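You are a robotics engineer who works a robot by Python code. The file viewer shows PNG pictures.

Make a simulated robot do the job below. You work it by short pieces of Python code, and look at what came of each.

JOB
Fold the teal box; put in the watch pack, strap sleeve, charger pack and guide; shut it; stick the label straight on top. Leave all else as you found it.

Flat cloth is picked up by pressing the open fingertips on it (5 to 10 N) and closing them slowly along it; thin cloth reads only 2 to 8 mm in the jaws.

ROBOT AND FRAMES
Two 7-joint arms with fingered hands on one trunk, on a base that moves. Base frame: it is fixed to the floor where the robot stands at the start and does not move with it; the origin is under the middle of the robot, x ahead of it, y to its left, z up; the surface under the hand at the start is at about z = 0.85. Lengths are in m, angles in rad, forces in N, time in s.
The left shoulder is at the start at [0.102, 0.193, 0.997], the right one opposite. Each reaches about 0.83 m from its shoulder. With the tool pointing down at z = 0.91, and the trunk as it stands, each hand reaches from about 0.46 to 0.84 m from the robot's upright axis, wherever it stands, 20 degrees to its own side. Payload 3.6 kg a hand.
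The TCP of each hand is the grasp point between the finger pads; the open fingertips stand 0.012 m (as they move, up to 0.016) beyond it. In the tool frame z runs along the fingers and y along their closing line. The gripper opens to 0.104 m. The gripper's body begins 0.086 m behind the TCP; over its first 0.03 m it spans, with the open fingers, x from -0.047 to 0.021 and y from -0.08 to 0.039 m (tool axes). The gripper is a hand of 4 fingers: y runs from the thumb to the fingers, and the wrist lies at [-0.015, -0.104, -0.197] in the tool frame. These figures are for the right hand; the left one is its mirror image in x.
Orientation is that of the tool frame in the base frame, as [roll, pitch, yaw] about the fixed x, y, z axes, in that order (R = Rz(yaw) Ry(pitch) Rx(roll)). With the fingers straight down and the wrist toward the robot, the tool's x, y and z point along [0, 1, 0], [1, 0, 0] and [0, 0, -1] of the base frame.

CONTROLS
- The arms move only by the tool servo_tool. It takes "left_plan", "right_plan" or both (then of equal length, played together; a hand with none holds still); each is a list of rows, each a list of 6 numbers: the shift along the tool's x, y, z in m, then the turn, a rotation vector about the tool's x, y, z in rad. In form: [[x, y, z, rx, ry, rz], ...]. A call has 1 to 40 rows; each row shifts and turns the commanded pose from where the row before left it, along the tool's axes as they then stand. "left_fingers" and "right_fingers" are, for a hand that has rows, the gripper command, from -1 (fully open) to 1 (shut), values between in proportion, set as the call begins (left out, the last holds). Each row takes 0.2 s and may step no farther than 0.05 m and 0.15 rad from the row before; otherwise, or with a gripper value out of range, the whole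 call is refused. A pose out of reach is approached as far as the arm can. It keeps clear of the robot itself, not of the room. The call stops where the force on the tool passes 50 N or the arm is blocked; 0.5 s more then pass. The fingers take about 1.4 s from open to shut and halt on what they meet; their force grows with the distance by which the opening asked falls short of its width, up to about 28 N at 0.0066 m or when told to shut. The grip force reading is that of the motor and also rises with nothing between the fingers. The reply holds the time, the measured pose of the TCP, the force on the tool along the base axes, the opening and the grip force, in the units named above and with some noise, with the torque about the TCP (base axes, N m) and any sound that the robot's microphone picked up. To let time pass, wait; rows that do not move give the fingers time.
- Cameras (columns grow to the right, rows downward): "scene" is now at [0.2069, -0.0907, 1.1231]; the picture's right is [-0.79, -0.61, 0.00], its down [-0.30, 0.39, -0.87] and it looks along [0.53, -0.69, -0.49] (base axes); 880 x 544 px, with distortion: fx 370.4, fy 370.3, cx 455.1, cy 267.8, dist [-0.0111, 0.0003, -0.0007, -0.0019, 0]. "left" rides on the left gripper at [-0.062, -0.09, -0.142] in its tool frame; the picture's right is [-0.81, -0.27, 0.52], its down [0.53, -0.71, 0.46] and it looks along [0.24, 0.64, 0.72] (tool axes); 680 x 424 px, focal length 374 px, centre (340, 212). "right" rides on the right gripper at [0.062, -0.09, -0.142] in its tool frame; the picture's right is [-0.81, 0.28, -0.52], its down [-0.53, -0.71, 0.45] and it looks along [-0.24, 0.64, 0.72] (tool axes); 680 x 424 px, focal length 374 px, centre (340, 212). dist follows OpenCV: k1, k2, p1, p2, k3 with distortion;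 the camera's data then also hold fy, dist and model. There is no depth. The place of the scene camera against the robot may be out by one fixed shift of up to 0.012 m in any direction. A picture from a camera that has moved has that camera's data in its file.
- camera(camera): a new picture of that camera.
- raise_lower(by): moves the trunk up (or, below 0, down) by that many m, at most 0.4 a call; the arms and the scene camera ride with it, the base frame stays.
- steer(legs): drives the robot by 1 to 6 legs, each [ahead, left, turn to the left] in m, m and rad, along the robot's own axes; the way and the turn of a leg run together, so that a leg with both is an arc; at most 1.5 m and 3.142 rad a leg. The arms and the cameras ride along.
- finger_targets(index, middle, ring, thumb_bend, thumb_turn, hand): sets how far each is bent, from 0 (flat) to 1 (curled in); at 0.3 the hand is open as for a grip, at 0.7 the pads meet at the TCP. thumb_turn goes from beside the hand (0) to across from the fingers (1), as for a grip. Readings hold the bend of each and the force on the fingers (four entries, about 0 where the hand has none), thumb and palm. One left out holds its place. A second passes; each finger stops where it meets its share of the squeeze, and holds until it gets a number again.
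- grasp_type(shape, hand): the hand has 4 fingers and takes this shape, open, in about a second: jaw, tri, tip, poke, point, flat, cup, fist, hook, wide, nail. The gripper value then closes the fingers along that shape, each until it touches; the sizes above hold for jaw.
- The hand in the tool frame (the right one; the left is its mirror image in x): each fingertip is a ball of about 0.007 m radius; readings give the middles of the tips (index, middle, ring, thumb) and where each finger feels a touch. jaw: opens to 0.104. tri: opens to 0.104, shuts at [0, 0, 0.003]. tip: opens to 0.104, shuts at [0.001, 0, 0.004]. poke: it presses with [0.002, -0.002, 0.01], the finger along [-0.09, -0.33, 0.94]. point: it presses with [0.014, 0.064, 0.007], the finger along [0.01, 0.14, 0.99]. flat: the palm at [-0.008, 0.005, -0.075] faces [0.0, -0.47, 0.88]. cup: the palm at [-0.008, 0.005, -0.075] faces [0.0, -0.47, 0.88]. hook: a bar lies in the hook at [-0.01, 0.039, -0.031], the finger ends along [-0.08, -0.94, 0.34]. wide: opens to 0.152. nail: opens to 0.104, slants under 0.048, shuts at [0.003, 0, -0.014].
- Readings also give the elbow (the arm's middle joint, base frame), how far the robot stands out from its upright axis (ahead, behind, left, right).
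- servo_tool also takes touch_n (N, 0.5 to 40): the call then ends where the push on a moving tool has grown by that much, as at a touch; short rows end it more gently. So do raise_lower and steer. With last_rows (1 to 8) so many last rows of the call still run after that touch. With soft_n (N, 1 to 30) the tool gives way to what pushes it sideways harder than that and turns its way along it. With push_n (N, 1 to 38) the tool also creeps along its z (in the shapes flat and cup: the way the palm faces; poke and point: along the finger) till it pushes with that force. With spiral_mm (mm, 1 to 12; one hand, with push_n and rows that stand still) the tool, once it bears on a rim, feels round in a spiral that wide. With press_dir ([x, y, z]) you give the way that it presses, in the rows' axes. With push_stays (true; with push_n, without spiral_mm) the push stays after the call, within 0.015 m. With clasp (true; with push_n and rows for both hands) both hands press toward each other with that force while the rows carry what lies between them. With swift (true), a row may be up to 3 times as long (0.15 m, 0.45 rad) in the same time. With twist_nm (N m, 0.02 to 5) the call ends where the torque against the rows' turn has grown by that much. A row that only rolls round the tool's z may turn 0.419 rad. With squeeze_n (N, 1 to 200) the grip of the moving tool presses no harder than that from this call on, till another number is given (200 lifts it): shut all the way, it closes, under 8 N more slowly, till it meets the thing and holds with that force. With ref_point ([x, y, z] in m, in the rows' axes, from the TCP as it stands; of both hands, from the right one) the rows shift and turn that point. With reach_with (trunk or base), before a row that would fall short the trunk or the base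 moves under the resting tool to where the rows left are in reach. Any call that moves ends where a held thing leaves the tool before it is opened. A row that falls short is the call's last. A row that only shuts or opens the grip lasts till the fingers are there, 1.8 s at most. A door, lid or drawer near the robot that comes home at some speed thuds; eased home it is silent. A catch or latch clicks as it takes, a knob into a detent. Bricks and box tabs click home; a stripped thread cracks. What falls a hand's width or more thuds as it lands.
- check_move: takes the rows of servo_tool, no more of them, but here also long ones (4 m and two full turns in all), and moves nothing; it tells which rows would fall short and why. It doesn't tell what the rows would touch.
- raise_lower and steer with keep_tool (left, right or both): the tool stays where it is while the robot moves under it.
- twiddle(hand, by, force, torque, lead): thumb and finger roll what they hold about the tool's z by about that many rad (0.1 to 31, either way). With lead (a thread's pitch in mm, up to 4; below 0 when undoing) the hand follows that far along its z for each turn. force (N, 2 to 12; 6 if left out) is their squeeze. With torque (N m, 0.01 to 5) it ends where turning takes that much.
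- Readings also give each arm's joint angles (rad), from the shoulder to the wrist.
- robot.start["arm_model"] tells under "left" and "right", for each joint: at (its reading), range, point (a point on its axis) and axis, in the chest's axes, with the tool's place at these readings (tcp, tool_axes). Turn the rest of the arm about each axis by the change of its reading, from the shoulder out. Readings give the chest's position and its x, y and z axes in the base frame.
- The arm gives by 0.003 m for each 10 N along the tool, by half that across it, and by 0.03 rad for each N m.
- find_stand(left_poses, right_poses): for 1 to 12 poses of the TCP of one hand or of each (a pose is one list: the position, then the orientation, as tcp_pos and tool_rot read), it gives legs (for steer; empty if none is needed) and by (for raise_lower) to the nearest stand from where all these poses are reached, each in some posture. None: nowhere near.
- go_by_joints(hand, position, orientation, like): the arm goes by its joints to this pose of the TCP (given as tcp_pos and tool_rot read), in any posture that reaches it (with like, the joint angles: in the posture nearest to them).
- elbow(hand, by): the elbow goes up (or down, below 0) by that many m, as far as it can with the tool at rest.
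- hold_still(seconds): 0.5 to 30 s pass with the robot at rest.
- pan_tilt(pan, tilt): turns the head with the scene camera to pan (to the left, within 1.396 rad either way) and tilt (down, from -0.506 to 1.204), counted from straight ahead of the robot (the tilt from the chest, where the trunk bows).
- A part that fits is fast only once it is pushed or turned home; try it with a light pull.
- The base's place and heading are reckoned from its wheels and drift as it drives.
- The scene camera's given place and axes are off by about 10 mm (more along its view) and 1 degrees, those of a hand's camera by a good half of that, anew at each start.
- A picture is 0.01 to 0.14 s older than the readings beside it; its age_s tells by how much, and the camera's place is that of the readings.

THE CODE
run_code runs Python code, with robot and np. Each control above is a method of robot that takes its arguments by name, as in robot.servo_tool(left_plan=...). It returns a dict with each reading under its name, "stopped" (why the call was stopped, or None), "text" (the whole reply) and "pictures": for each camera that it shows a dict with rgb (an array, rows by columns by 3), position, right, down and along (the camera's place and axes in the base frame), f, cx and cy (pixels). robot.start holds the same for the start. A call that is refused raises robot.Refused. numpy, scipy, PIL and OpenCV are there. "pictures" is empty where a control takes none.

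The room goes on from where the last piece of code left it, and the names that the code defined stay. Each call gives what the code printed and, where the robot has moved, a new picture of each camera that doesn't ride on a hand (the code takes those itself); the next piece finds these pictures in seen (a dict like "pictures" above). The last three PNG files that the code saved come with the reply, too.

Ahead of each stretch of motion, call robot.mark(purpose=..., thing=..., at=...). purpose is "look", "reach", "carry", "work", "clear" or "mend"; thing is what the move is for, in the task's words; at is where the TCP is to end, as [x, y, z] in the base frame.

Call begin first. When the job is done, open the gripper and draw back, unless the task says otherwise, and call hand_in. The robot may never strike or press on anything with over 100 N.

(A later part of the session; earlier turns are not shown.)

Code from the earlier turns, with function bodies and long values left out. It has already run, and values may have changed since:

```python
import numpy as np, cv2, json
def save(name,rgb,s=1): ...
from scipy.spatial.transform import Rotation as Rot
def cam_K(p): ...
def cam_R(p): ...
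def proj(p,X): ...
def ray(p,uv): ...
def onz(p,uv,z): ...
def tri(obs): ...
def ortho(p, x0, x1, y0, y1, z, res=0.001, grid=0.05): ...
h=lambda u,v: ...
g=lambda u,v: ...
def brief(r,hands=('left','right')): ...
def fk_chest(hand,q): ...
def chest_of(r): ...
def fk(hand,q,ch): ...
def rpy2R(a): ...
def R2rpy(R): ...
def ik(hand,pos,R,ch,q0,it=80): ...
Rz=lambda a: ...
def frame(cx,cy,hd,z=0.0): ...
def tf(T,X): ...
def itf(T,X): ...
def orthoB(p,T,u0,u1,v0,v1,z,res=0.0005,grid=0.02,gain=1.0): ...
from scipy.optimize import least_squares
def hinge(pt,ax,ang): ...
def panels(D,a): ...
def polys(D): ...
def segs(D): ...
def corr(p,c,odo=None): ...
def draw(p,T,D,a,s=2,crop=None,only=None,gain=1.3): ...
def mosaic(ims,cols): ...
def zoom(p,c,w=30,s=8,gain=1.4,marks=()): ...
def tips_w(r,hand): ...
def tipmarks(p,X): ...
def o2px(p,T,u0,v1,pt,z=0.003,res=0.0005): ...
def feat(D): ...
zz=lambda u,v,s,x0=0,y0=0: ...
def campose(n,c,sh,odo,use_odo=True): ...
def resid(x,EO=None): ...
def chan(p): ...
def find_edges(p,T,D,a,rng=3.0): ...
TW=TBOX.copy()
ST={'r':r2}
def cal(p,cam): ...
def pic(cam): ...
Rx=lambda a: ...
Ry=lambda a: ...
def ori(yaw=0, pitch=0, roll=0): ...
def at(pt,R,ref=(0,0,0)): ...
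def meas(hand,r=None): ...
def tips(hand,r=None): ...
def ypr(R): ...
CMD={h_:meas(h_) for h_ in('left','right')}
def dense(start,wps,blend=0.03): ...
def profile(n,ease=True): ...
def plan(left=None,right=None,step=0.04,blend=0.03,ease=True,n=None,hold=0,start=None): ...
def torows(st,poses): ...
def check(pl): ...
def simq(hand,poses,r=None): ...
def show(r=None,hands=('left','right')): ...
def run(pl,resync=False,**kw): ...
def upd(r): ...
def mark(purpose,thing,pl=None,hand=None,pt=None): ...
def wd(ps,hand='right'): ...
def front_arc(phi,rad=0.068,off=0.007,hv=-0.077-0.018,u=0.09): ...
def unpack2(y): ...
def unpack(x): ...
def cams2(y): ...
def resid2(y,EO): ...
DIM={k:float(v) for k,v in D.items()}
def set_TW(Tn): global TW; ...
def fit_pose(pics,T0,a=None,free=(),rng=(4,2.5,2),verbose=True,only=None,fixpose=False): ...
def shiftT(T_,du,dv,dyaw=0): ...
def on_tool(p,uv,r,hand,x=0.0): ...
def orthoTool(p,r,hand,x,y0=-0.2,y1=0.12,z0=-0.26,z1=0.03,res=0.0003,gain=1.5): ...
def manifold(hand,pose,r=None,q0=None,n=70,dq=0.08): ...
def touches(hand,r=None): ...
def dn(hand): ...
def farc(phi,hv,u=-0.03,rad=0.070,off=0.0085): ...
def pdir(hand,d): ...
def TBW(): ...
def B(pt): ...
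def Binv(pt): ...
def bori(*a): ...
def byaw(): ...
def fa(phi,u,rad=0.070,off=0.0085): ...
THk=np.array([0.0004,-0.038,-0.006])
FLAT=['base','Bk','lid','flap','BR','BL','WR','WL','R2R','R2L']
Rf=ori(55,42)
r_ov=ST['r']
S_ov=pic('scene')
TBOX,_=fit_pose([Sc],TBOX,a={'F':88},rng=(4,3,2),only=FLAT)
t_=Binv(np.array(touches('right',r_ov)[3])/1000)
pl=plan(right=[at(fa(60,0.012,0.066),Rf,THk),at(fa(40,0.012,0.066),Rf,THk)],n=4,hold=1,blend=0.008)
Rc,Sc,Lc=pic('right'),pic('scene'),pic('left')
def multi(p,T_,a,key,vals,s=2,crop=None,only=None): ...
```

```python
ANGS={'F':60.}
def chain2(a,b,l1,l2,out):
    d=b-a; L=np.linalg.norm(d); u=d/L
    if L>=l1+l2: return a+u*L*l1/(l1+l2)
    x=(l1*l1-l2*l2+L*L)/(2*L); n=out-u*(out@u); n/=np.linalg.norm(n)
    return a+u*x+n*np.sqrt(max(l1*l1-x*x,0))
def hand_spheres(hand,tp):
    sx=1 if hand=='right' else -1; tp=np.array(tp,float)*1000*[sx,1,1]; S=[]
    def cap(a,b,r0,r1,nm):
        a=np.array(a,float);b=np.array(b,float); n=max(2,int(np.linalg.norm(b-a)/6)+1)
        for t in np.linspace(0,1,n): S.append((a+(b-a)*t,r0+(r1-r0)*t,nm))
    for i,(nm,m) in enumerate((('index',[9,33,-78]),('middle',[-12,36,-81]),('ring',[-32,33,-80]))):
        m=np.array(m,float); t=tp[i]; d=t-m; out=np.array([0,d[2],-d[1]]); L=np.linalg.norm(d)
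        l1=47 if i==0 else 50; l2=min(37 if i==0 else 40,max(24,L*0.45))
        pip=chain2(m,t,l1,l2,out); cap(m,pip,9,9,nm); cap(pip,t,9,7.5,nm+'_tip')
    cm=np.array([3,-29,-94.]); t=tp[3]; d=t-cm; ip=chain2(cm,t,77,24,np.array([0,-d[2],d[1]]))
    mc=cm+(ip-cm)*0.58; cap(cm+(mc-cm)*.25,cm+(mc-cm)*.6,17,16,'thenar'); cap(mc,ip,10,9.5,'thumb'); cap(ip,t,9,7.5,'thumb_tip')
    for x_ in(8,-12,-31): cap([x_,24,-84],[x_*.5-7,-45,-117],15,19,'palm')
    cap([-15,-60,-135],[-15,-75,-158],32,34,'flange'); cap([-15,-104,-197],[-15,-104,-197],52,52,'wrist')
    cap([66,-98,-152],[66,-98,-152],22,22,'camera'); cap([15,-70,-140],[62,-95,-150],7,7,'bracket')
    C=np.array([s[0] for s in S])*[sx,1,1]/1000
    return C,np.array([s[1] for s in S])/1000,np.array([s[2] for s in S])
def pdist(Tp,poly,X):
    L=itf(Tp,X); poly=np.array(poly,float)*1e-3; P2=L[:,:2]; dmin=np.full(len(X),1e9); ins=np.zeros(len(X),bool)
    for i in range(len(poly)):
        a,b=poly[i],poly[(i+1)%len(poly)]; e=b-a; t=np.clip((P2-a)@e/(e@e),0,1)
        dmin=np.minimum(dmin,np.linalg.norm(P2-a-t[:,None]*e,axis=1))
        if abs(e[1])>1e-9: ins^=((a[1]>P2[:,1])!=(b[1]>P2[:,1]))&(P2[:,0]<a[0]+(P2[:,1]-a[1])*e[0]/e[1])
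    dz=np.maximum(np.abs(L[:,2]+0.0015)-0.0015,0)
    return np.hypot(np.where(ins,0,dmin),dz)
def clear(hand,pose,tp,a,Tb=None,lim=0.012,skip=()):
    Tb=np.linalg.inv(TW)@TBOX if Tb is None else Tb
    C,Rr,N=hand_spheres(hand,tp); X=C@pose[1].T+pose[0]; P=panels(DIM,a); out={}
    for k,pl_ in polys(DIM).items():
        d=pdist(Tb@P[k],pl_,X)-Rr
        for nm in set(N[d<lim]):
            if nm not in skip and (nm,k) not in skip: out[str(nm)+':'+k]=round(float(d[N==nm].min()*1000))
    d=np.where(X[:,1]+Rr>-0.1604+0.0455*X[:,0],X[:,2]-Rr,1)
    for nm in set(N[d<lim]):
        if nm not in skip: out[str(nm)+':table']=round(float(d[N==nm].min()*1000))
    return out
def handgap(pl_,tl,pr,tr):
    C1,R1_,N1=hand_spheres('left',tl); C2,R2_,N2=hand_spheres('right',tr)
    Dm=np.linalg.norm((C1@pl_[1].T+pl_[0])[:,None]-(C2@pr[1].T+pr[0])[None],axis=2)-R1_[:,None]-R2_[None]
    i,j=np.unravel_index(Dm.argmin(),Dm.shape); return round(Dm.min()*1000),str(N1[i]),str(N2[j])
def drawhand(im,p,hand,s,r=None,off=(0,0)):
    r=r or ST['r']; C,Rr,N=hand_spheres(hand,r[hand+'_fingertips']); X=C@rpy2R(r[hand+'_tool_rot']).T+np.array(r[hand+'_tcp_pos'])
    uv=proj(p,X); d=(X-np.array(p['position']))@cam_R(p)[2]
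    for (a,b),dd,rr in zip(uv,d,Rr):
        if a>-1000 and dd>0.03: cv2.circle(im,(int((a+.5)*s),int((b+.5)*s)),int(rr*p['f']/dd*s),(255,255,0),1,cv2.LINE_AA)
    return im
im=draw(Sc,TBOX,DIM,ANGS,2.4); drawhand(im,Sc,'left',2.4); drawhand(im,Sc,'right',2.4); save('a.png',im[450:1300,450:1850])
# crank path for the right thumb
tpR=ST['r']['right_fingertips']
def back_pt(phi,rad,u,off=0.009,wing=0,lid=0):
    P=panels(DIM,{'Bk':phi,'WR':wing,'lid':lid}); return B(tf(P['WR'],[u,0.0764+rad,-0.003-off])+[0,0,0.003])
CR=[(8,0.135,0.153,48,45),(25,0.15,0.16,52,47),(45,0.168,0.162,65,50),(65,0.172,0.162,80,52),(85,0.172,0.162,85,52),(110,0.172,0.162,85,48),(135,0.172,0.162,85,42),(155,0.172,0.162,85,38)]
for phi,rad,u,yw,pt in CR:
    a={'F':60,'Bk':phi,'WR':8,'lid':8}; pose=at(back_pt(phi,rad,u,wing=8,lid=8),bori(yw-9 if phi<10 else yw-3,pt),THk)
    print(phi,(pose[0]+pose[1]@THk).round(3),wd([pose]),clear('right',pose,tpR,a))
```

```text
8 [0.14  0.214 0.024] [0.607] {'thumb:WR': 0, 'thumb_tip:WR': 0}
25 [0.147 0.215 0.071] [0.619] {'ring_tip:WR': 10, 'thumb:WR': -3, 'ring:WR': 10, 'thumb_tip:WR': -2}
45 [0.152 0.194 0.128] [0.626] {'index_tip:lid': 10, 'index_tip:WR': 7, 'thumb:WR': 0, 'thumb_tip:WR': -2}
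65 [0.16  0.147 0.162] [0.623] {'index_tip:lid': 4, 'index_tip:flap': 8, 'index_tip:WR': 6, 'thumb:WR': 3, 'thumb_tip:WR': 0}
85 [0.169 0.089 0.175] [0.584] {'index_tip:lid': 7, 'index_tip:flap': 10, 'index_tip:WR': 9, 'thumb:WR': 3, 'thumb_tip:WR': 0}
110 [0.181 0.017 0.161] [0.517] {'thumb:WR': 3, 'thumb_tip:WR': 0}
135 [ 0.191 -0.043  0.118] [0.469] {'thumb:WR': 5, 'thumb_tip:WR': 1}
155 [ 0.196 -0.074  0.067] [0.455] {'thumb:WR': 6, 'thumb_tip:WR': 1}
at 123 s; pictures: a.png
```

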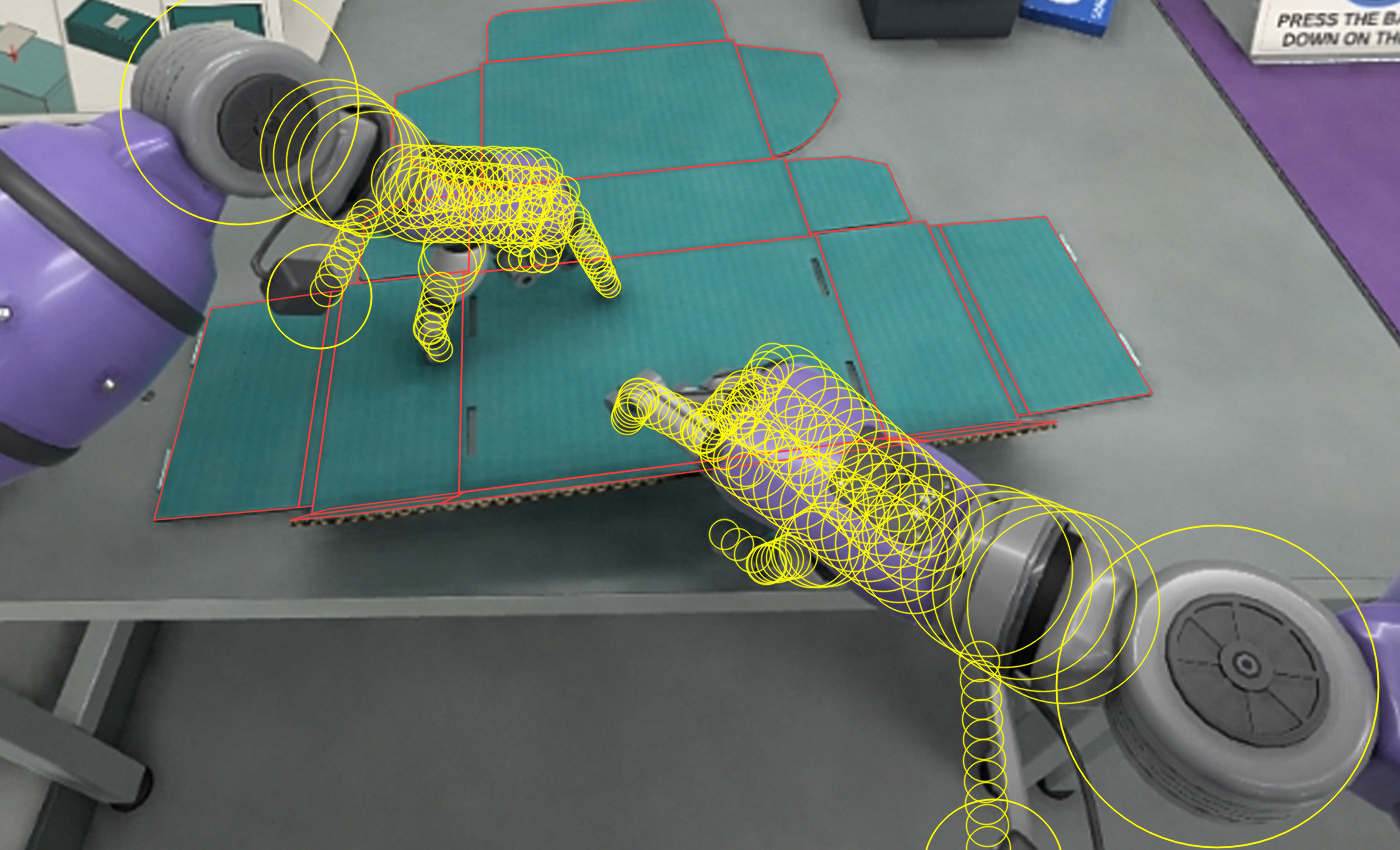

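```python
CMD['right']=meas('right'); CMD['left']=meas('left'); pR,RR=CMD['right']
ret=at((0.25,-0.15,0.10),ori(62,50),THk)
plr=plan(right=[(pR+[0.02,-0.035,0.005],RR),at((0.16,-0.19,0.07),ori(58,47),THk),ret],blend=0.03); check(plr); print(wd(plr['right']))
for ps in plr['right']: print(clear('right',ps,tpR,ANGS))
o=simq('right',plr['right']); print(np.array([q for q,_,_ in o]).round(2))
hov=at((0.20,0.11,0.075),ori(50,45),THk)
q1=o[-1][0]; ch=chest_of(ST['r'])
for q,e,el in manifold('right',hov,q0=[1.2,0.5,-0.8,1.0,1.6,-0.8,-1.2],n=16)[::4]: print(q.round(2),round(e,4),el.round(2))
plx=plan(right=[hov],start={'right':ret}); r_=dict(ST['r']); r_['right_joint angles']=q1
print(np.array([q for q,_,_ in simq('right',plx['right'],r_)]).round(2))
# left pinch
PN=np.array([0,0,-0.013])
def wall_pt(phi,u,rad): return B(farc(phi,-0.0764,u,rad,0.0))
for yw,pt in((0,28),(-15,25),(-25,20)):
    Rp=bori(yw,pt); g_=at(wall_pt(60,0.085,0.060),Rp,PN)
    wl=[(CMD['left'][0]+[0,0,0.05],CMD['left'][1]),(g_[0]+Rp@[0,0,-0.05]+[-0.04,0.02,0.01],bori(yw-20,pt-8)),(g_[0]+Rp@[0,0,-0.035],Rp),g_,(g_[0]+[-0.022,-0.044,0.05],Rz(-0.07)@Rp)]
    pll=plan(left=wl); print(yw,pt,wd(pll['left'],'left')); check(pll)
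```

```text
right 7 every row is in reach | right fingertips at the last pose, as now bent (base frame): [[0.242, -0.309, 1.007], [0.183, -0.303, 1.003], [0.172, -0.317, 1.006], [0.195, -0.297, 0.95]]
[0.299 0.282 0.284 0.294 0.315 0.341 0.354]
{'index_tip:F': 12}
{}
{}
{}
{}
{}
{}
[[ 1.09  1.09 -1.53  2.3   2.18  0.41 -1.35]
 [ 0.97  1.22 -1.45  2.36  1.93  0.37 -1.14]
 [ 0.89  1.37 -1.37  2.36  1.41  0.35 -0.6 ]
 [ 0.94  1.49 -1.41  2.32  1.    0.45 -0.15]
 [ 1.    1.57 -1.41  2.24  0.74  0.55  0.19]
 [ 1.03  1.61 -1.39  2.14  0.56  0.67  0.43]
 [ 1.04  1.63 -1.37  2.08  0.51  0.73  0.52]]
[ 1.27  0.89 -1.09  1.33  2.85 -0.44 -1.75] 0.0 [ 0.44 -0.26  0.23]
[ 1.19  0.86 -0.94  1.33  2.63 -0.47 -1.6 ] 0.0 [ 0.44 -0.27  0.22]
[ 1.1   0.81 -0.78  1.33  2.42 -0.52 -1.46] 0.0 [ 0.43 -0.27  0.2 ]
[ 1.03  0.74 -0.61  1.33  2.2  -0.58 -1.35] 0.0 [ 0.41 -0.28  0.18]
[ 0.95  0.63 -0.39  1.33  1.95 -0.7  -1.24] 0.0 [ 0.39 -0.28  0.15]
[ 0.91  0.52 -0.2   1.33  1.76 -0.83 -1.18] 0.0 [ 0.37 -0.28  0.14]
[ 0.89  0.39 -0.02  1.33  1.58 -0.97 -1.17] 0.0 [ 0.33 -0.28  0.12]
[ 0.9   0.25  0.16  1.33  1.41 -1.11 -1.18] 0.0 [ 0.3  -0.28  0.11]
[[ 1.05  1.6  -1.36  2.07  0.5   0.7   0.54]
 [ 1.08  1.53 -1.33  2.02  0.48  0.64  0.6 ]
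 [ 1.12  1.44 -1.3   1.94  0.43  0.57  0.69]
 [ 1.18  1.34 -1.29  1.84  0.36  0.51  0.78]
 [ 1.26  1.24 -1.31  1.74  0.29  0.46  0.87]
 [ 1.34  1.14 -1.35  1.62  0.24  0.44  0.95]
 [ 1.41  1.04 -1.39  1.49  0.2   0.43  1.01]
 [ 1.46  0.96 -1.42  1.38  0.18  0.43  1.05]
 [ 1.47  0.93 -1.43  1.33  0.17  0.43  1.06]]
0 28 [0.454 0.445 0.417 0.39  0.365 0.343 0.325 0.311 0.304 0.303 0.312 0.332 0.355 0.385 0.365 0.339 0.328]
left 17 left hand would fall short: row 14 (row 14: the arm would meet the other arm; short by 0.018 m and 0.087 rad; another posture of the arm reaches the last pose; with reach_with the robot looks for a place from which the rows are in reach) | left fingertips at the last pose, as now bent (base frame): [[0.358, -0.306, 0.954], [0.342, -0.233, 0.973], [0.355, -0.222, 0.979], [0.325, -0.212, 0.906]]
-15 25 [0.454 0.446 0.415 0.385 0.357 0.332 0.313 0.3   0.299 0.309 0.324 0.349 0.331 0.305 0.294]
left 15 every row is in reach | left fingertips at the last pose, as now bent (base frame): [[0.344, -0.309, 0.951], [0.348, -0.236, 0.974], [0.363, -0.229, 0.98], [0.337, -0.207, 0.908]]
-25 20 [0.454 0.445 0.411 0.376 0.345 0.321 0.308 0.308 0.315 0.333 0.319 0.293 0.282]
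left 13 every row is in reach | left fingertips at the last pose, as now bent (base frame): [[0.334, -0.31, 0.946], [0.35, -0.241, 0.975], [0.367, -0.237, 0.982], [0.345, -0.205, 0.912]]
at 126 s; pictures: scene
```

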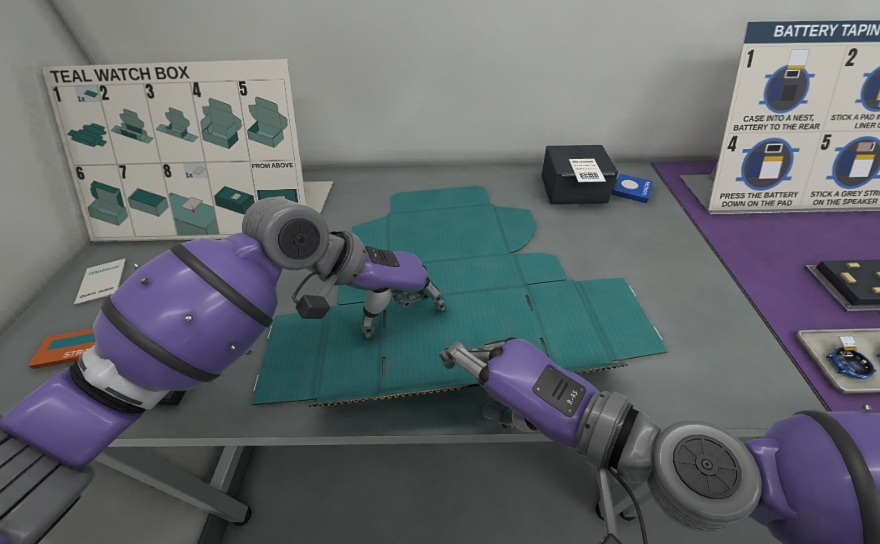

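```python
ret=at((0.10,-0.175,0.115),ori(62,40),THk)
plr=plan(right=[(pR+[0.012,-0.03,0.012],RR),at((0.085,-0.185,0.085),ori(60,41),THk),ret],blend=0.02); check(plr); print(wd(plr['right']))
print([clear('right',ps,tpR,ANGS) for ps in plr['right']])
q1=simq('right',plr['right'])[-1][0]; print(q1)
hov=at((0.205,0.115,0.085),ori(48,42),THk)
q2,e,_=ik('right',tf(TW,hov[0]),TW[:3,:3]@hov[1],ch,[1.1,0.78,-0.7,1.33,2.25,-0.58,-1.38]); print(q2,e)
for t in np.linspace(0,1,9):
    p_,R,pts,_=fk('right',q1+(q2-q1)*t,ch); ps=(itf(TW,p_),TW[:3,:3].T@R)
    print((ps[0]+ps[1]@THk).round(3),ypr(ps[1]),clear('right',ps,tpR,ANGS,lim=0.03),handgap(CMD['left'],ST['r']['left_fingertips'],ps,tpR))
```

```text
right 3 every row is in reach | right fingertips at the last pose, as now bent (base frame): [[0.391, -0.25, 1.012], [0.332, -0.245, 1.018], [0.321, -0.258, 1.023], [0.334, -0.236, 0.965]]
[0.281 0.259 0.251]
[{}, {}, {}]
[ 1.3609  1.3371 -1.5708  2.4786  2.4697  0.1832 -1.4382]
[ 1.1266  0.8154 -0.7627  1.3627  2.2132 -0.4932 -1.2489] 3.6334614760993185e-05
[ 0.1   -0.175  0.115] [62. 40.  0.] {} (141, 'camera', 'index_tip')
[ 0.104 -0.13   0.108] [62.2 40.5 -3.2] {} (129, 'palm', 'index_tip')
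[ 0.11  -0.085  0.106] [61.8 41.  -5.6] {} (104, 'palm', 'index_tip')
[ 0.118 -0.042  0.106] [60.6 41.4 -7.3] {} (95, 'palm', 'index_tip')
[ 0.13  -0.001  0.107] [58.9 41.9 -8.1] {} (105, 'palm', 'index_tip')
[0.145 0.037 0.107] [56.6 42.2 -7.8] {} (129, 'middle', 'index_tip')
[0.163 0.069 0.104] [54.  42.4 -6.4] {} (157, 'middle', 'index_tip')
[0.183 0.096 0.098] [51.  42.4 -3.8] {} (188, 'middle', 'index_tip')
[0.205 0.115 0.085] [48. 42. -0.] {} (219, 'middle', 'index_tip')
at 128 s; pictures: scene
```

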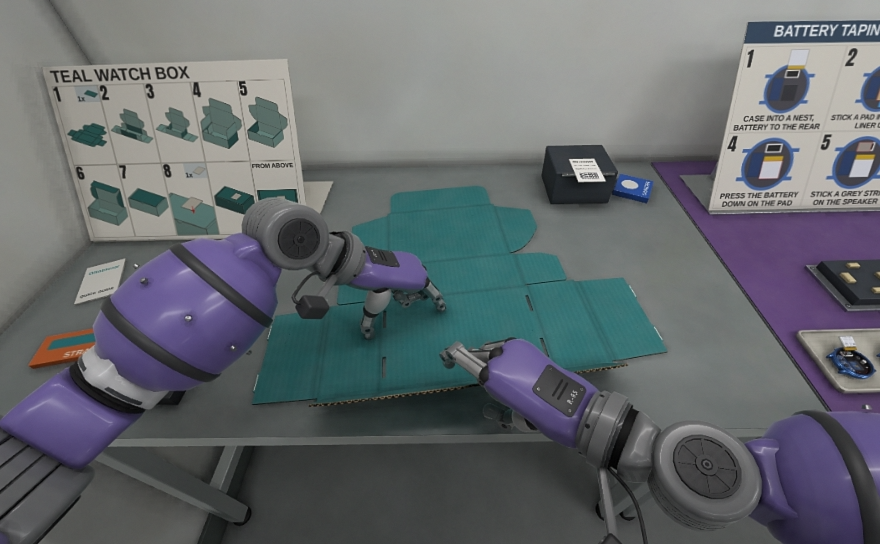

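```python
ret=at((0.11,-0.168,0.10),ori(66,40),THk)
plr=plan(right=[(pR+[0.012,-0.028,0.012],RR),at((0.09,-0.18,0.08),ori(62,41),THk),ret],blend=0.02,step=0.03)
mark('clear','teal box front wall',plr); run(plr); show(hands=['right'])
hov=at((0.215,0.115,0.085),ori(48,42),THk)
mark('reach','teal box lid wing',pt=hov[0])
def gbj(hand,pose,like):
    r=upd(robot.go_by_joints(hand=hand,position=[float(v) for v in tf(TW,pose[0])],orientation=[float(v) for v in R2rpy(TW[:3,:3]@pose[1])],like=[float(v) for v in like])); CMD[hand]=meas(hand); return r
gbj('right',hov,q2); show(hands=['right'])
Sc=pic('scene'); Rc=pic('right'); save('b.png',draw(Rc,TBOX,DIM,ANGS,2))
```

```text
t 130.3 stopped: None {'left_still pressing with': 15, 'left_touch': [[-0.003, 0.0573, 0.0088], None, None, [-0.0033, -0.0629, 0.0083]], "right joints allow a turn about the tool's z of": [0.0, -3.491]}
  right tcp [  79.3 -154.9  120.2] cmd err [-0.8 -0.7  0.4] ypr [66.1 40.  -0.2] F [ 0.   0.  -0.5] gap 0.0596 ff [0.1, 0.0, 0.0, 0.1, 0.0, 0.0] bend [0.5, 0.93, 0.95, 0.38, 1.0]
     tips [[56.0, -145.2, 147.9], [113.2, -160.0, 153.3], [126.9, -148.4, 158.6], [109.2, -168.4, 99.6]] elbow [ 516. -366.  279.] q [ 0.96  1.32 -1.14  2.38  2.07 -0.03 -1.09]
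t 132.7 stopped: None {'left_still pressing with': 15, 'left_touch': [[-0.0029, 0.0568, 0.0092], None, None, [-0.003, -0.0629, 0.0077]]}
  right tcp [190.4 137.2 107.1] cmd err [0. 0. 0.] ypr [48.1 42.2 -0.1] F [-0.   0.6 -0.4] gap 0.0596 ff [0.0, 0.0, 0.0, 0.0, 0.0, 0.0] bend [0.5, 0.93, 0.95, 0.38, 1.0]
     tips [[172.1, 152.9, 135.7], [222.1, 121.1, 138.9], [238.8, 127.8, 143.8], [214.1, 115.7, 85.2]] elbow [ 425. -273.  194.] q [ 1.08  0.79 -0.66  1.34  2.15 -0.56 -1.23]
at 134 s; pictures: scene, b.png
```

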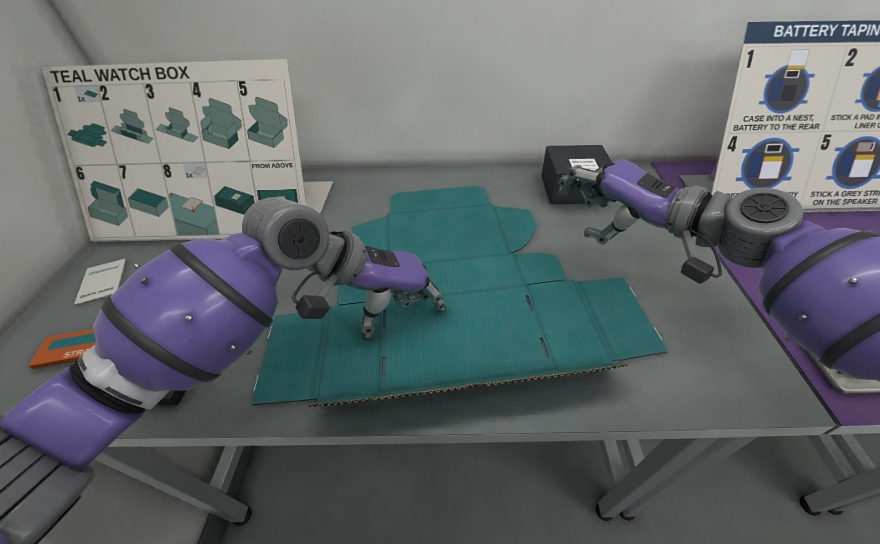

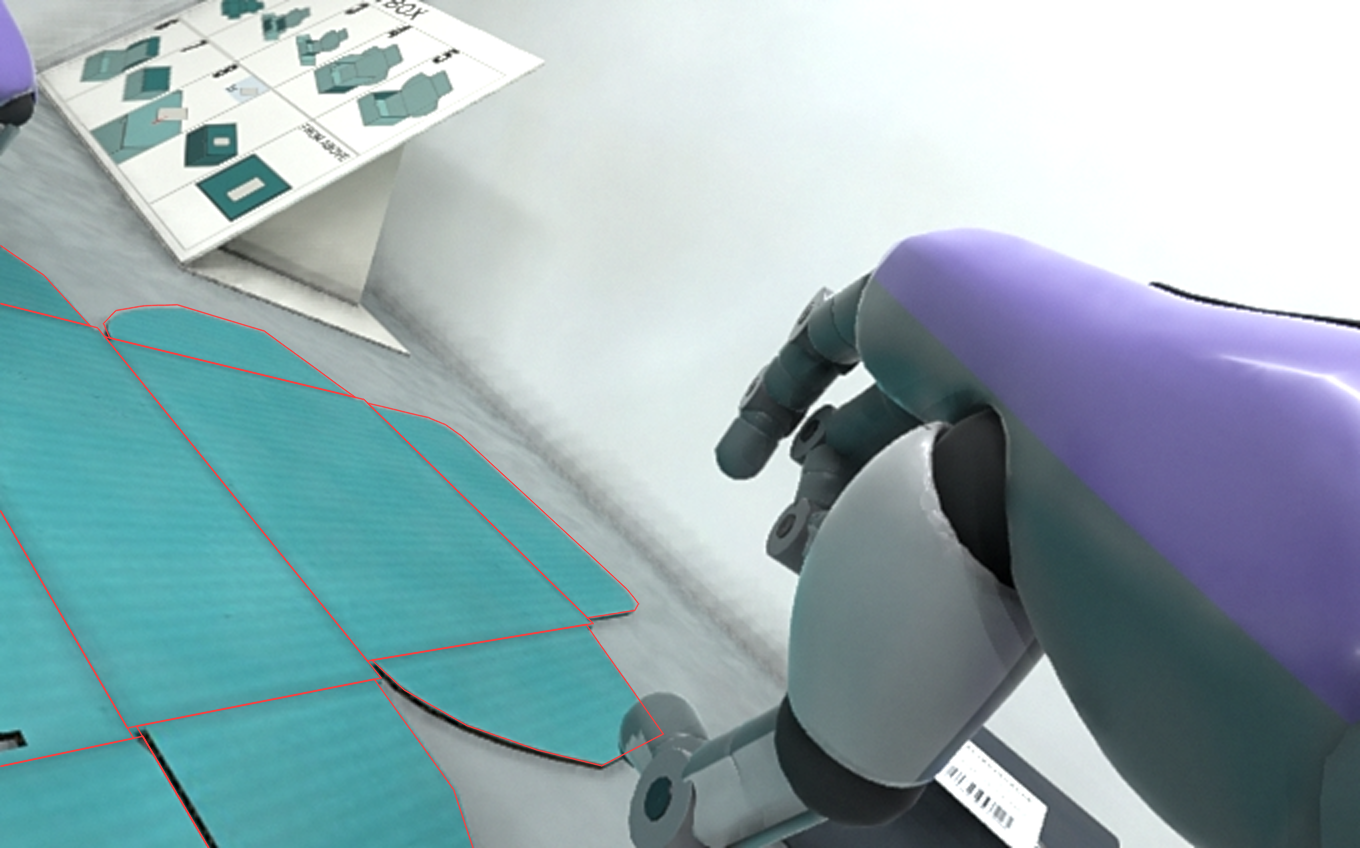

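```python
def cmd_est(hand,k=0.00055):
    p_,R=meas(hand); r=ST['r']; F=TW[:3,:3].T@np.array(r.get(hand+'_mean force',r[hand+'_ft_force']))
    return (p_-k*F,R) if np.linalg.norm(F)>1.5 else (p_,R)
CMD['left']=cmd_est('left'); pL,RL=CMD['left']
Rp=bori(-10,26); g_=at(wall_pt(60,0.085,0.068),Rp,PN)
wl=[(pL+[0,0,0.045],RL),(g_[0]+Rp@[0,0,-0.055]+[-0.05,0.025,0.01],bori(-30,18)),(g_[0]+Rp@[0,0,-0.028],Rp)]
pll=plan(left=wl,blend=0.04); check(pll)
tpn=[[0,0.028,-0.013],[0.009,-0.004,-0.046],[0.025,-0.007,-0.055],[0,-0.029,-0.014]]
print([clear('left',ps,tpn if i>4 else ST['r']['left_fingertips'],ANGS) for i,ps in enumerate(pll['left'])])
mark('reach','teal box front wall',pt=g_[0]); run({'left':pll['left'][:3]}); run({'left':pll['left'][3:]},left_fingers=0.25); show(hands=['left'])
Sc,Lc=pic('scene'),pic('left'); save('b.png',draw(Lc,TBOX,DIM,ANGS,2))
```

```text
left 13 every row is in reach | left fingertips at the last pose, as now bent (base frame): [[0.337, -0.341, 0.942], [0.329, -0.268, 0.964], [0.343, -0.259, 0.97], [0.313, -0.243, 0.898]]
[{'index_tip:base': 0, 'thumb_tip:base': 8, 'thumb_tip:SL': 2, 'index_tip:table': 3, 'thumb_tip:table': 5}, {}, {}, {}, {}, {}, {}, {}, {}, {}, {}, {}, {}]
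t 139.5 stopped: None {"left joints allow a turn about the tool's z of": [5.061, -0.698]}
  left tcp [ 121.3 -120.2   72.7] cmd err [-1.8  0.  -1.2] ypr [-0.8 25.7  0.5] F [ 0.7 -0.1  0.5] gap 0.0399 ff [0.1, 0.0, 0.1, 0.1, 0.0, 0.0] bend [0.65, 0.93, 0.95, 0.43, 1.0]
     tips [[123.5, -102.2, 98.0], [112.5, -144.9, 114.6], [96.0, -149.9, 119.5], [122.1, -151.8, 74.7]] elbow [-142. -361.   68.] q [ 0.72  0.01 -1.23  2.1  -0.71 -1.67  0.94]
at 139 s; pictures: scene, b.png
```

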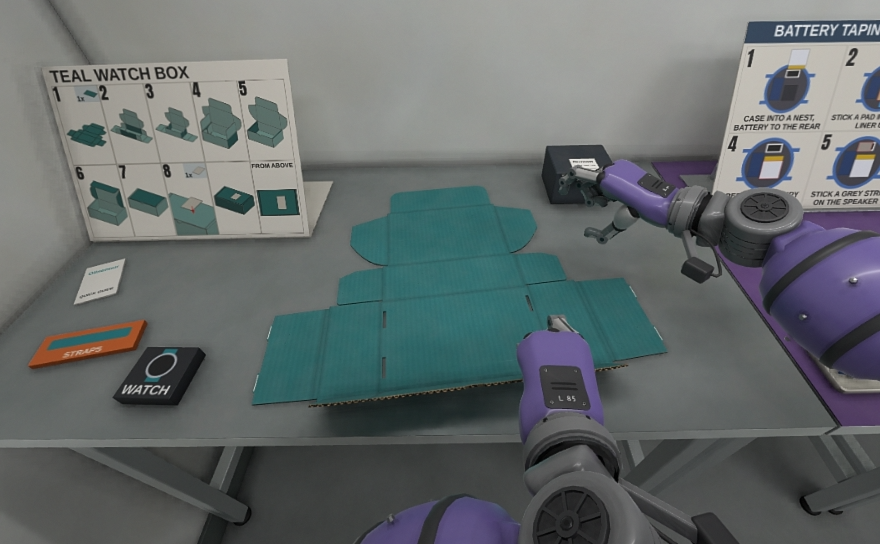

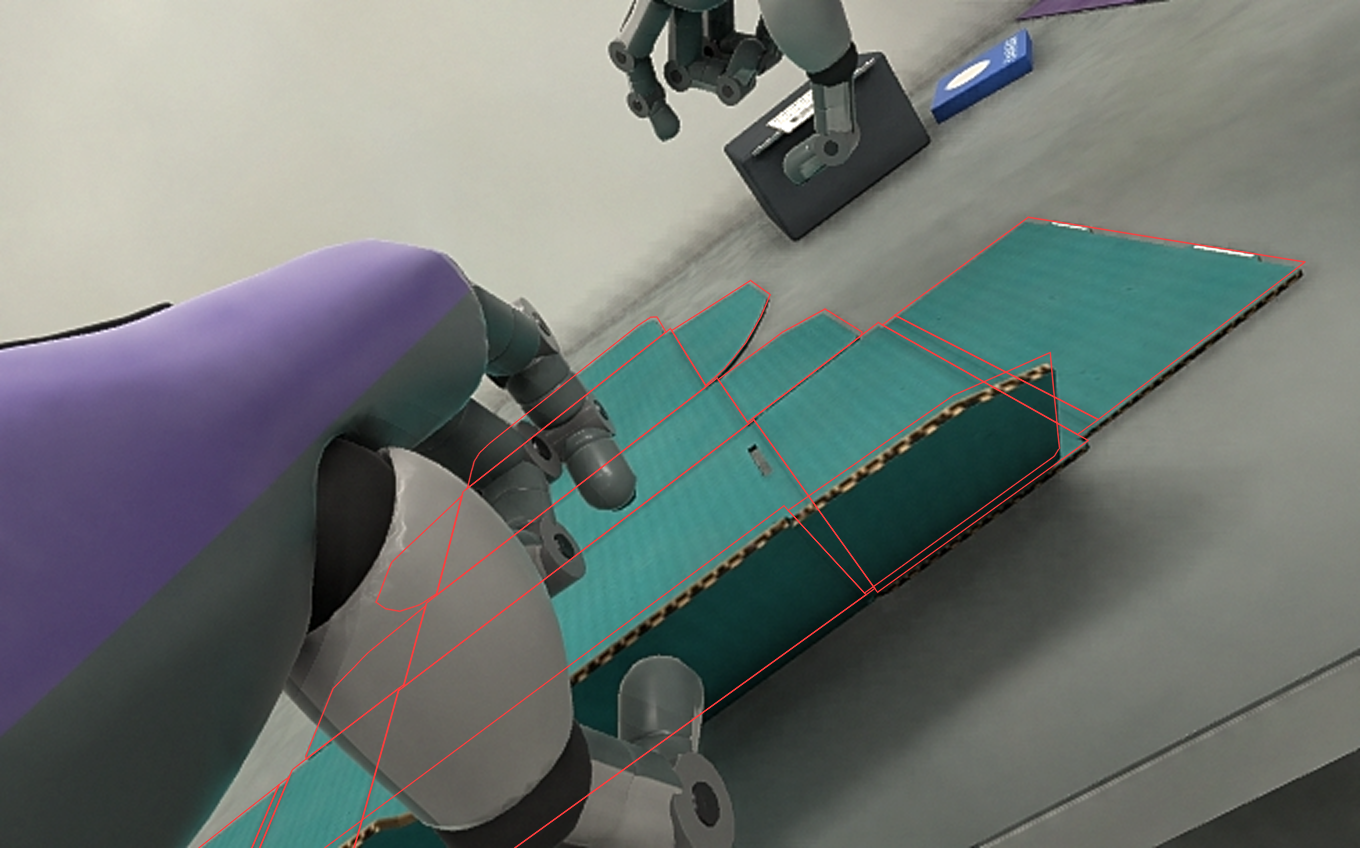

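```python
CMD['left']=meas('left'); g_=at(wall_pt(58.5,0.085,0.068),Rp,PN)
pll=plan(left=[g_],n=4)
mark('reach','teal box front wall',pll); run(pll)
run(plan(left=[g_],n=1),left_fingers=1.0,squeeze_n=14); show(hands=['left']); print(ST['r']['left_grip_force'],touches('left'))
up=(g_[0]+[-0.022,-0.044,0.040],Rz(-0.07)@Rp)
pll=plan(left=[(g_[0]+[-0.002,-0.005,0.018],Rp),up],n=7,blend=0.012,hold=1)
mark('carry','teal box',pll); run(pll); show(hands=['left'])
Sc,Lc,Rc=pic('scene'),pic('left'),pic('right'); save('b.png',mosaic([draw(Lc,TBOX,DIM,ANGS,1.3,only=['none']),draw(Rc,TBOX,DIM,ANGS,1.3,only=['none'])],2))
```

```text
t 143.1 stopped: None {'left_mean force': [0.03, -0.16, 0.19], 'left_touch': [[-0.0081, -0.001, -0.0067], None, None, [-0.002, -0.0064, -0.0152]], 'right_mean force': [-0.06, -0.01, 0.25], "left joints allow a turn about the tool's z of": [5.061, -0.698]}
  left tcp [ 122.1 -109.1   48.9] cmd err [-1.3  0.4  1.1] ypr [-0.8 25.8  0. ] F [-0.8  0.3  0.1] gap 0.0001 ff [12.6, 0.0, 0.0, 0.0, 11.5, 0.0] bend [0.76, 0.96, 0.98, 0.5, 1.0]
     tips [[126.6, -112.6, 63.0], [113.9, -135.1, 94.0], [96.2, -141.1, 100.0], [125.4, -125.3, 58.0]] elbow [-153. -362.   68.] q [ 0.72  0.04 -1.23  2.03 -0.7  -1.59  1.01]
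13.8 [[130.2, -113.0, 54.5], None, None, [123.9, -121.5, 59.8]]
t 144.9 stopped: None {'left_touch': [[-0.0056, -0.0024, -0.0091], None, None, [0.0002, -0.005, -0.0116]], "left joints allow a turn about the tool's z of": [5.236, -0.698]}
  left tcp [ 101.  -154.6   89.1] cmd err [-0.4 -1.1  1.3] ypr [-4.6 25.8 -0.2] F [ 0.4  0.5 -0.4] gap 0.0001 ff [11.0, 0.0, 0.0, 0.1, 11.1, 0.0] bend [0.77, 1.0, 1.0, 1.0, 1.0]
     tips [[105.0, -158.0, 102.2], [90.4, -181.0, 141.8], [73.0, -184.5, 146.9], [102.6, -171.5, 98.4]] elbow [-170. -374.   64.] q [ 0.69  0.1  -1.27  2.29 -0.7  -1.7   0.89]
at 145 s; pictures: scene, b.png
```

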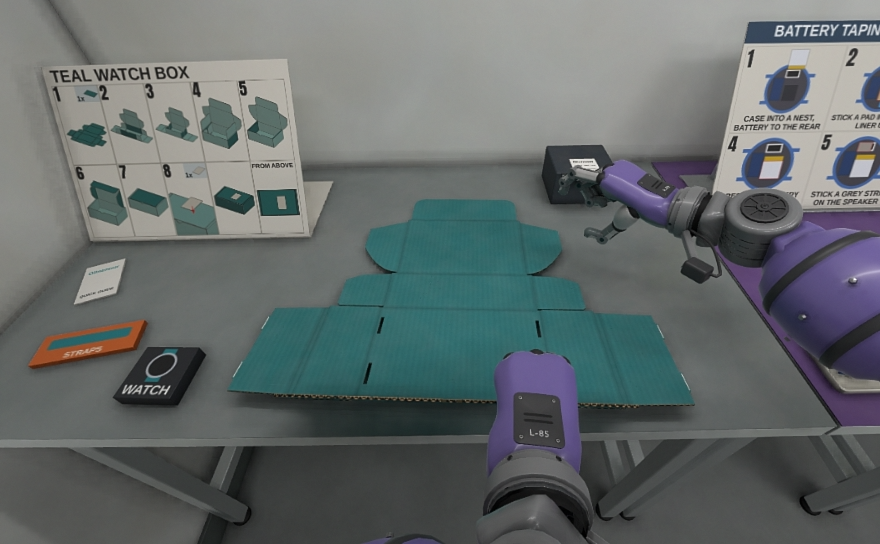

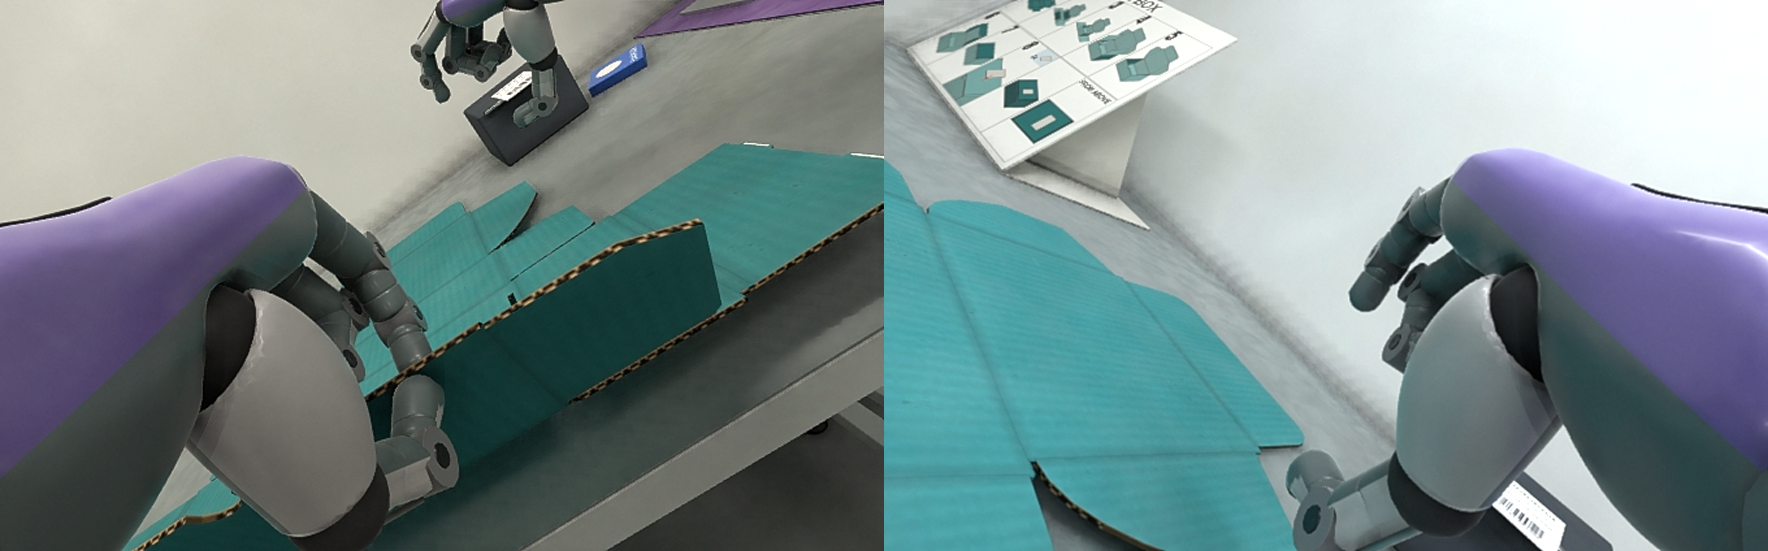

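```python
def T6(z):
    M=np.eye(4); M[:3,:3]=Rot.from_euler('ZYX',z[3:6]).as_matrix(); M[:3,3]=z[:3]; return M
def z6(M): return np.r_[M[:3,3],Rot.from_matrix(M[:3,:3]).as_euler('ZYX')]
def fit6(pics,M0,a,free=(),pts=(),rng=(4,3,2),only=None,sp=(.03,.03,.03,.2,.2,.2),sa=10,verbose=True,pw=1.5):
    # M0: pose of the base panel in the work frame; pts: (picture, panel, (u,v) mm, pixel)
    z0=np.r_[z6(M0),[a.get(k,0.) for k in free]]; z=z0.copy(); SG=segs(DIM); sg=np.r_[sp,np.ones(len(free))*sa]
    def un(z):
        aa=dict(a); aa.update({k:float(z[6+i]) for i,k in enumerate(free)}); return TW@T6(z),aa
    for rg in ([None] if pts else [])+list(rng):
        T_,aa=un(z); EO=[find_edges(p,T_,DIM,aa,rg) for p in pics] if rg else []
        if only: EO=[tuple(v[np.array([SG[i][0] in only for i in e[0]],bool)] for v in e) if len(e[0]) else e for e in EO]
        def f(z):
            T_,aa=un(z); P=panels(DIM,aa); R_=[(z-z0)/sg]
            for p,k,q,uv in pts: R_.append((proj(p,tf(T_@P[k],[[q[0]*1e-3,q[1]*1e-3,q[2]*1e-3 if len(q)>2 else 0]]))[0]-uv)/pw)
            if EO:
                E0=np.array([tf(T_@P[s[0]],[s[1][0]*1e-3,s[1][1]*1e-3,0]) for s in SG]); E1=np.array([tf(T_@P[s[0]],[s[2][0]*1e-3,s[2][1]*1e-3,0]) for s in SG])
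                for p,(si,t,uv,nr) in zip(pics,EO):
                    if len(si): R_.append(((proj(p,E0[si]*(1-t[:,None])+E1[si]*t[:,None])-uv)*nr).sum(1)/1.0)
            return np.concatenate(R_)
        so=least_squares(f,z,x_scale=np.r_[[.001]*3,[.005]*3,[1]*len(free)],loss='soft_l1'); z=so.x
    T_,aa=un(z)
    if verbose: print('base at',(z[:3]*1000).round(1),'yaw,roll,pitch',np.degrees(z[3:6]).round(1),{k:round(aa[k],1) for k in free},'n',[len(e[0]) for e in EO],'rms',np.sqrt(np.mean(so.fun**2)).round(2))
    return T6(z),aa
A3=DIM['A']+DIM['Hs']+DIM['Rg']+DIM['Hi']; Bi=DIM['Bi1']; sl=DIM['sl']; LE=DIM['B']+DIM['H']+DIM['Ld']
pts=[(Sc,'R2L',(-A3,-Bi),(229,390)),(Sc,'R2L',(-A3,Bi),(274,308)),(Sc,'R2R',(A3,-Bi),(693,404)),(Sc,'R2R',(A3,Bi),(650,316)),(Sc,'base',(-sl,40),(380,326)),(Sc,'base',(-sl,-40),(367,373)),(Sc,'base',(sl,40),(538,328)),
     (Sc,'WR',(DIM['Wg'],LE-32),(561,231)),(Sc,'WL',(-DIM['Wg'],LE-32),(369,228)),(Lc,'R2R',(A3,Bi),zz(724,144,1.3)),(Lc,'WR',(DIM['Wg'],LE-32),zz(528,181,1.3))]
Mt,at_=fit6([Sc,Lc,Rc],np.linalg.inv(TW)@TBOX,{'F':60},free=('Bk','lid','SR','SL'),pts=pts,only=FLAT,sa=3)
P=panels(DIM,at_)
for k,q in (('WR',(.152,.21)),('WR',(.17,.235)),('WR',(.176,.272)),('BR',(.187,.137)),('R2R',(.279,.07)),('R2R',(.279,-.07)),('R2L',(-.279,.07)),('R2L',(-.279,-.07)),('flap',(.09,.376)),('flap',(-.09,.376)),('WL',(-.176,.272))): print(k,(tf(Mt@P[k],[q[0],q[1],0])*1000).round(1))
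save('a.png',draw(Sc,TW@Mt,DIM,at_,2,crop=(200,720,150,450))); save('b.png',mosaic([draw(Lc,TW@Mt,DIM,at_,1.3),draw(Rc,TW@Mt,DIM,at_,1.3)],2))
```

```text
base at [ 17.1 -58.8  23.7] yaw,roll,pitch [-0.4  0.1 -6.7] {'Bk': 3.2, 'lid': 1.2, 'SR': 0.0, 'SL': -0.2} n [132, 64, 62] rms 0.63
WR [170.4 149.6   7.8]
WR [188.5 174.4   6.8]
WR [194.8 211.4   5.4]
BR [204.9  76.4  11. ]
R2R [296.5   9.   15.3]
R2R [ 295.6 -130.    31.6]
R2L [-261.5   12.5   15.4]
R2L [-262.3 -126.6   31.7]
flap [109.4 315.8   1.5]
flap [-70.6 317.    1.7]
WL [-157.2  213.6    5.9]
at 145 s; pictures: a.png, b.png
```

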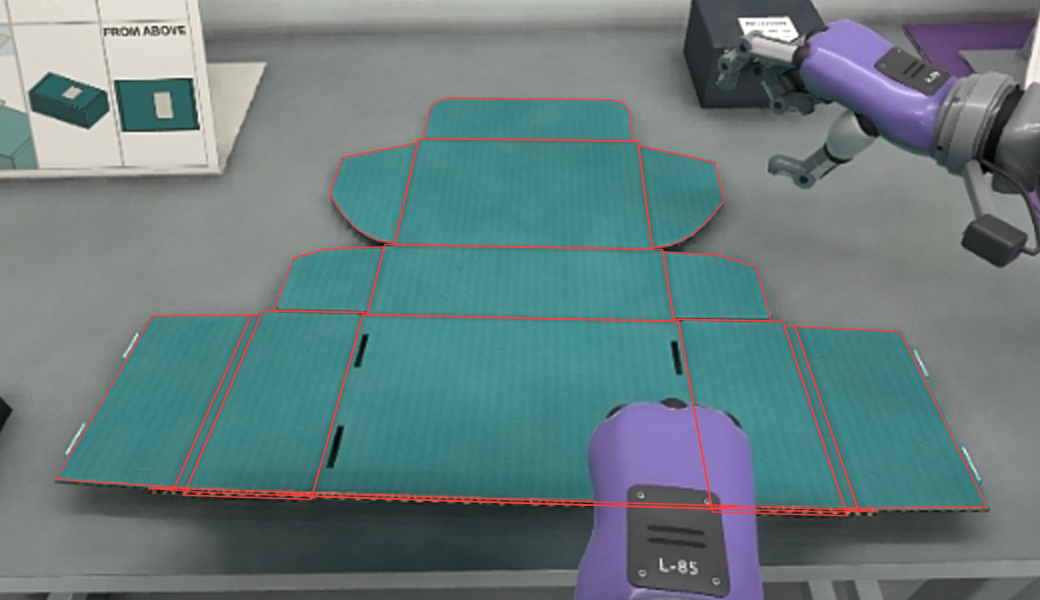

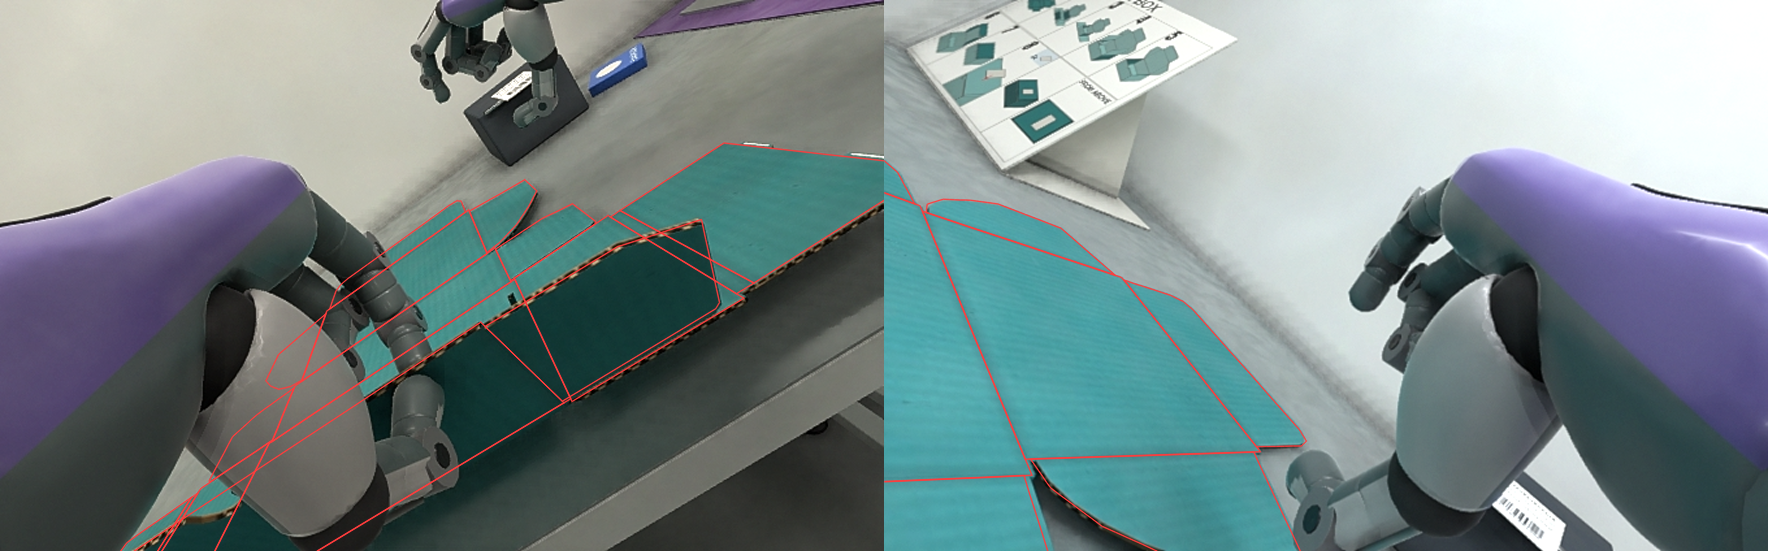

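```python
pL,RL=CMD['left']; pv=pL+RL@PN; dR=Ry(np.radians(-3.8))
gl=at(pv+[0,0,0.016],dR@RL,PN)
Mp=Mt.copy(); Mp[:3,:3]=dR@Mt[:3,:3]; Mp[:3,3]=pv+[0,0,0.016]+dR@(Mt[:3,3]-pv)
Rk=ori(50,38)
for pt_ in ((0.205,0.125,0.05),(0.2,0.128,0.012),(0.185,0.142,0.011),(0.17,0.156,0.011)):
    print(pt_,clear('right',at(pt_,Rk,THk),tpR,at_,Mp,lim=0.02),wd([at(pt_,Rk,THk)]))
pl=plan(left=[gl],right=[at((0.207,0.125,0.05),Rk,THk),at((0.205,0.127,0.018),Rk,THk)],n=6); check(pl)
```

```text
(0.205, 0.125, 0.05) {} [0.528]
(0.2, 0.128, 0.012) {'thumb_tip:WR': 15, 'thumb:table': 4, 'thumb_tip:table': 4} [0.546]
(0.185, 0.142, 0.011) {'thumb:WR': 13, 'thumb_tip:WR': 8, 'thumb:table': 3, 'thumb_tip:table': 3} [0.555]
(0.17, 0.156, 0.011) {'thumb:WR': -6, 'thumb_tip:WR': 5, 'thenar:WR': 18, 'thumb:table': 3, 'thumb_tip:table': 3} [0.565]
left 6 every row is in reach | left fingertips at the last pose, as now bent (base frame): [[0.332, -0.254, 0.968], [0.343, -0.228, 1.006], [0.36, -0.22, 1.011], [0.332, -0.24, 0.964]]
right 6 every row is in reach | right fingertips at the last pose, as now bent (base frame): [[0.358, -0.58, 0.912], [0.301, -0.563, 0.92], [0.288, -0.574, 0.925], [0.304, -0.554, 0.867]]
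at 145 s; pictures: scene
```

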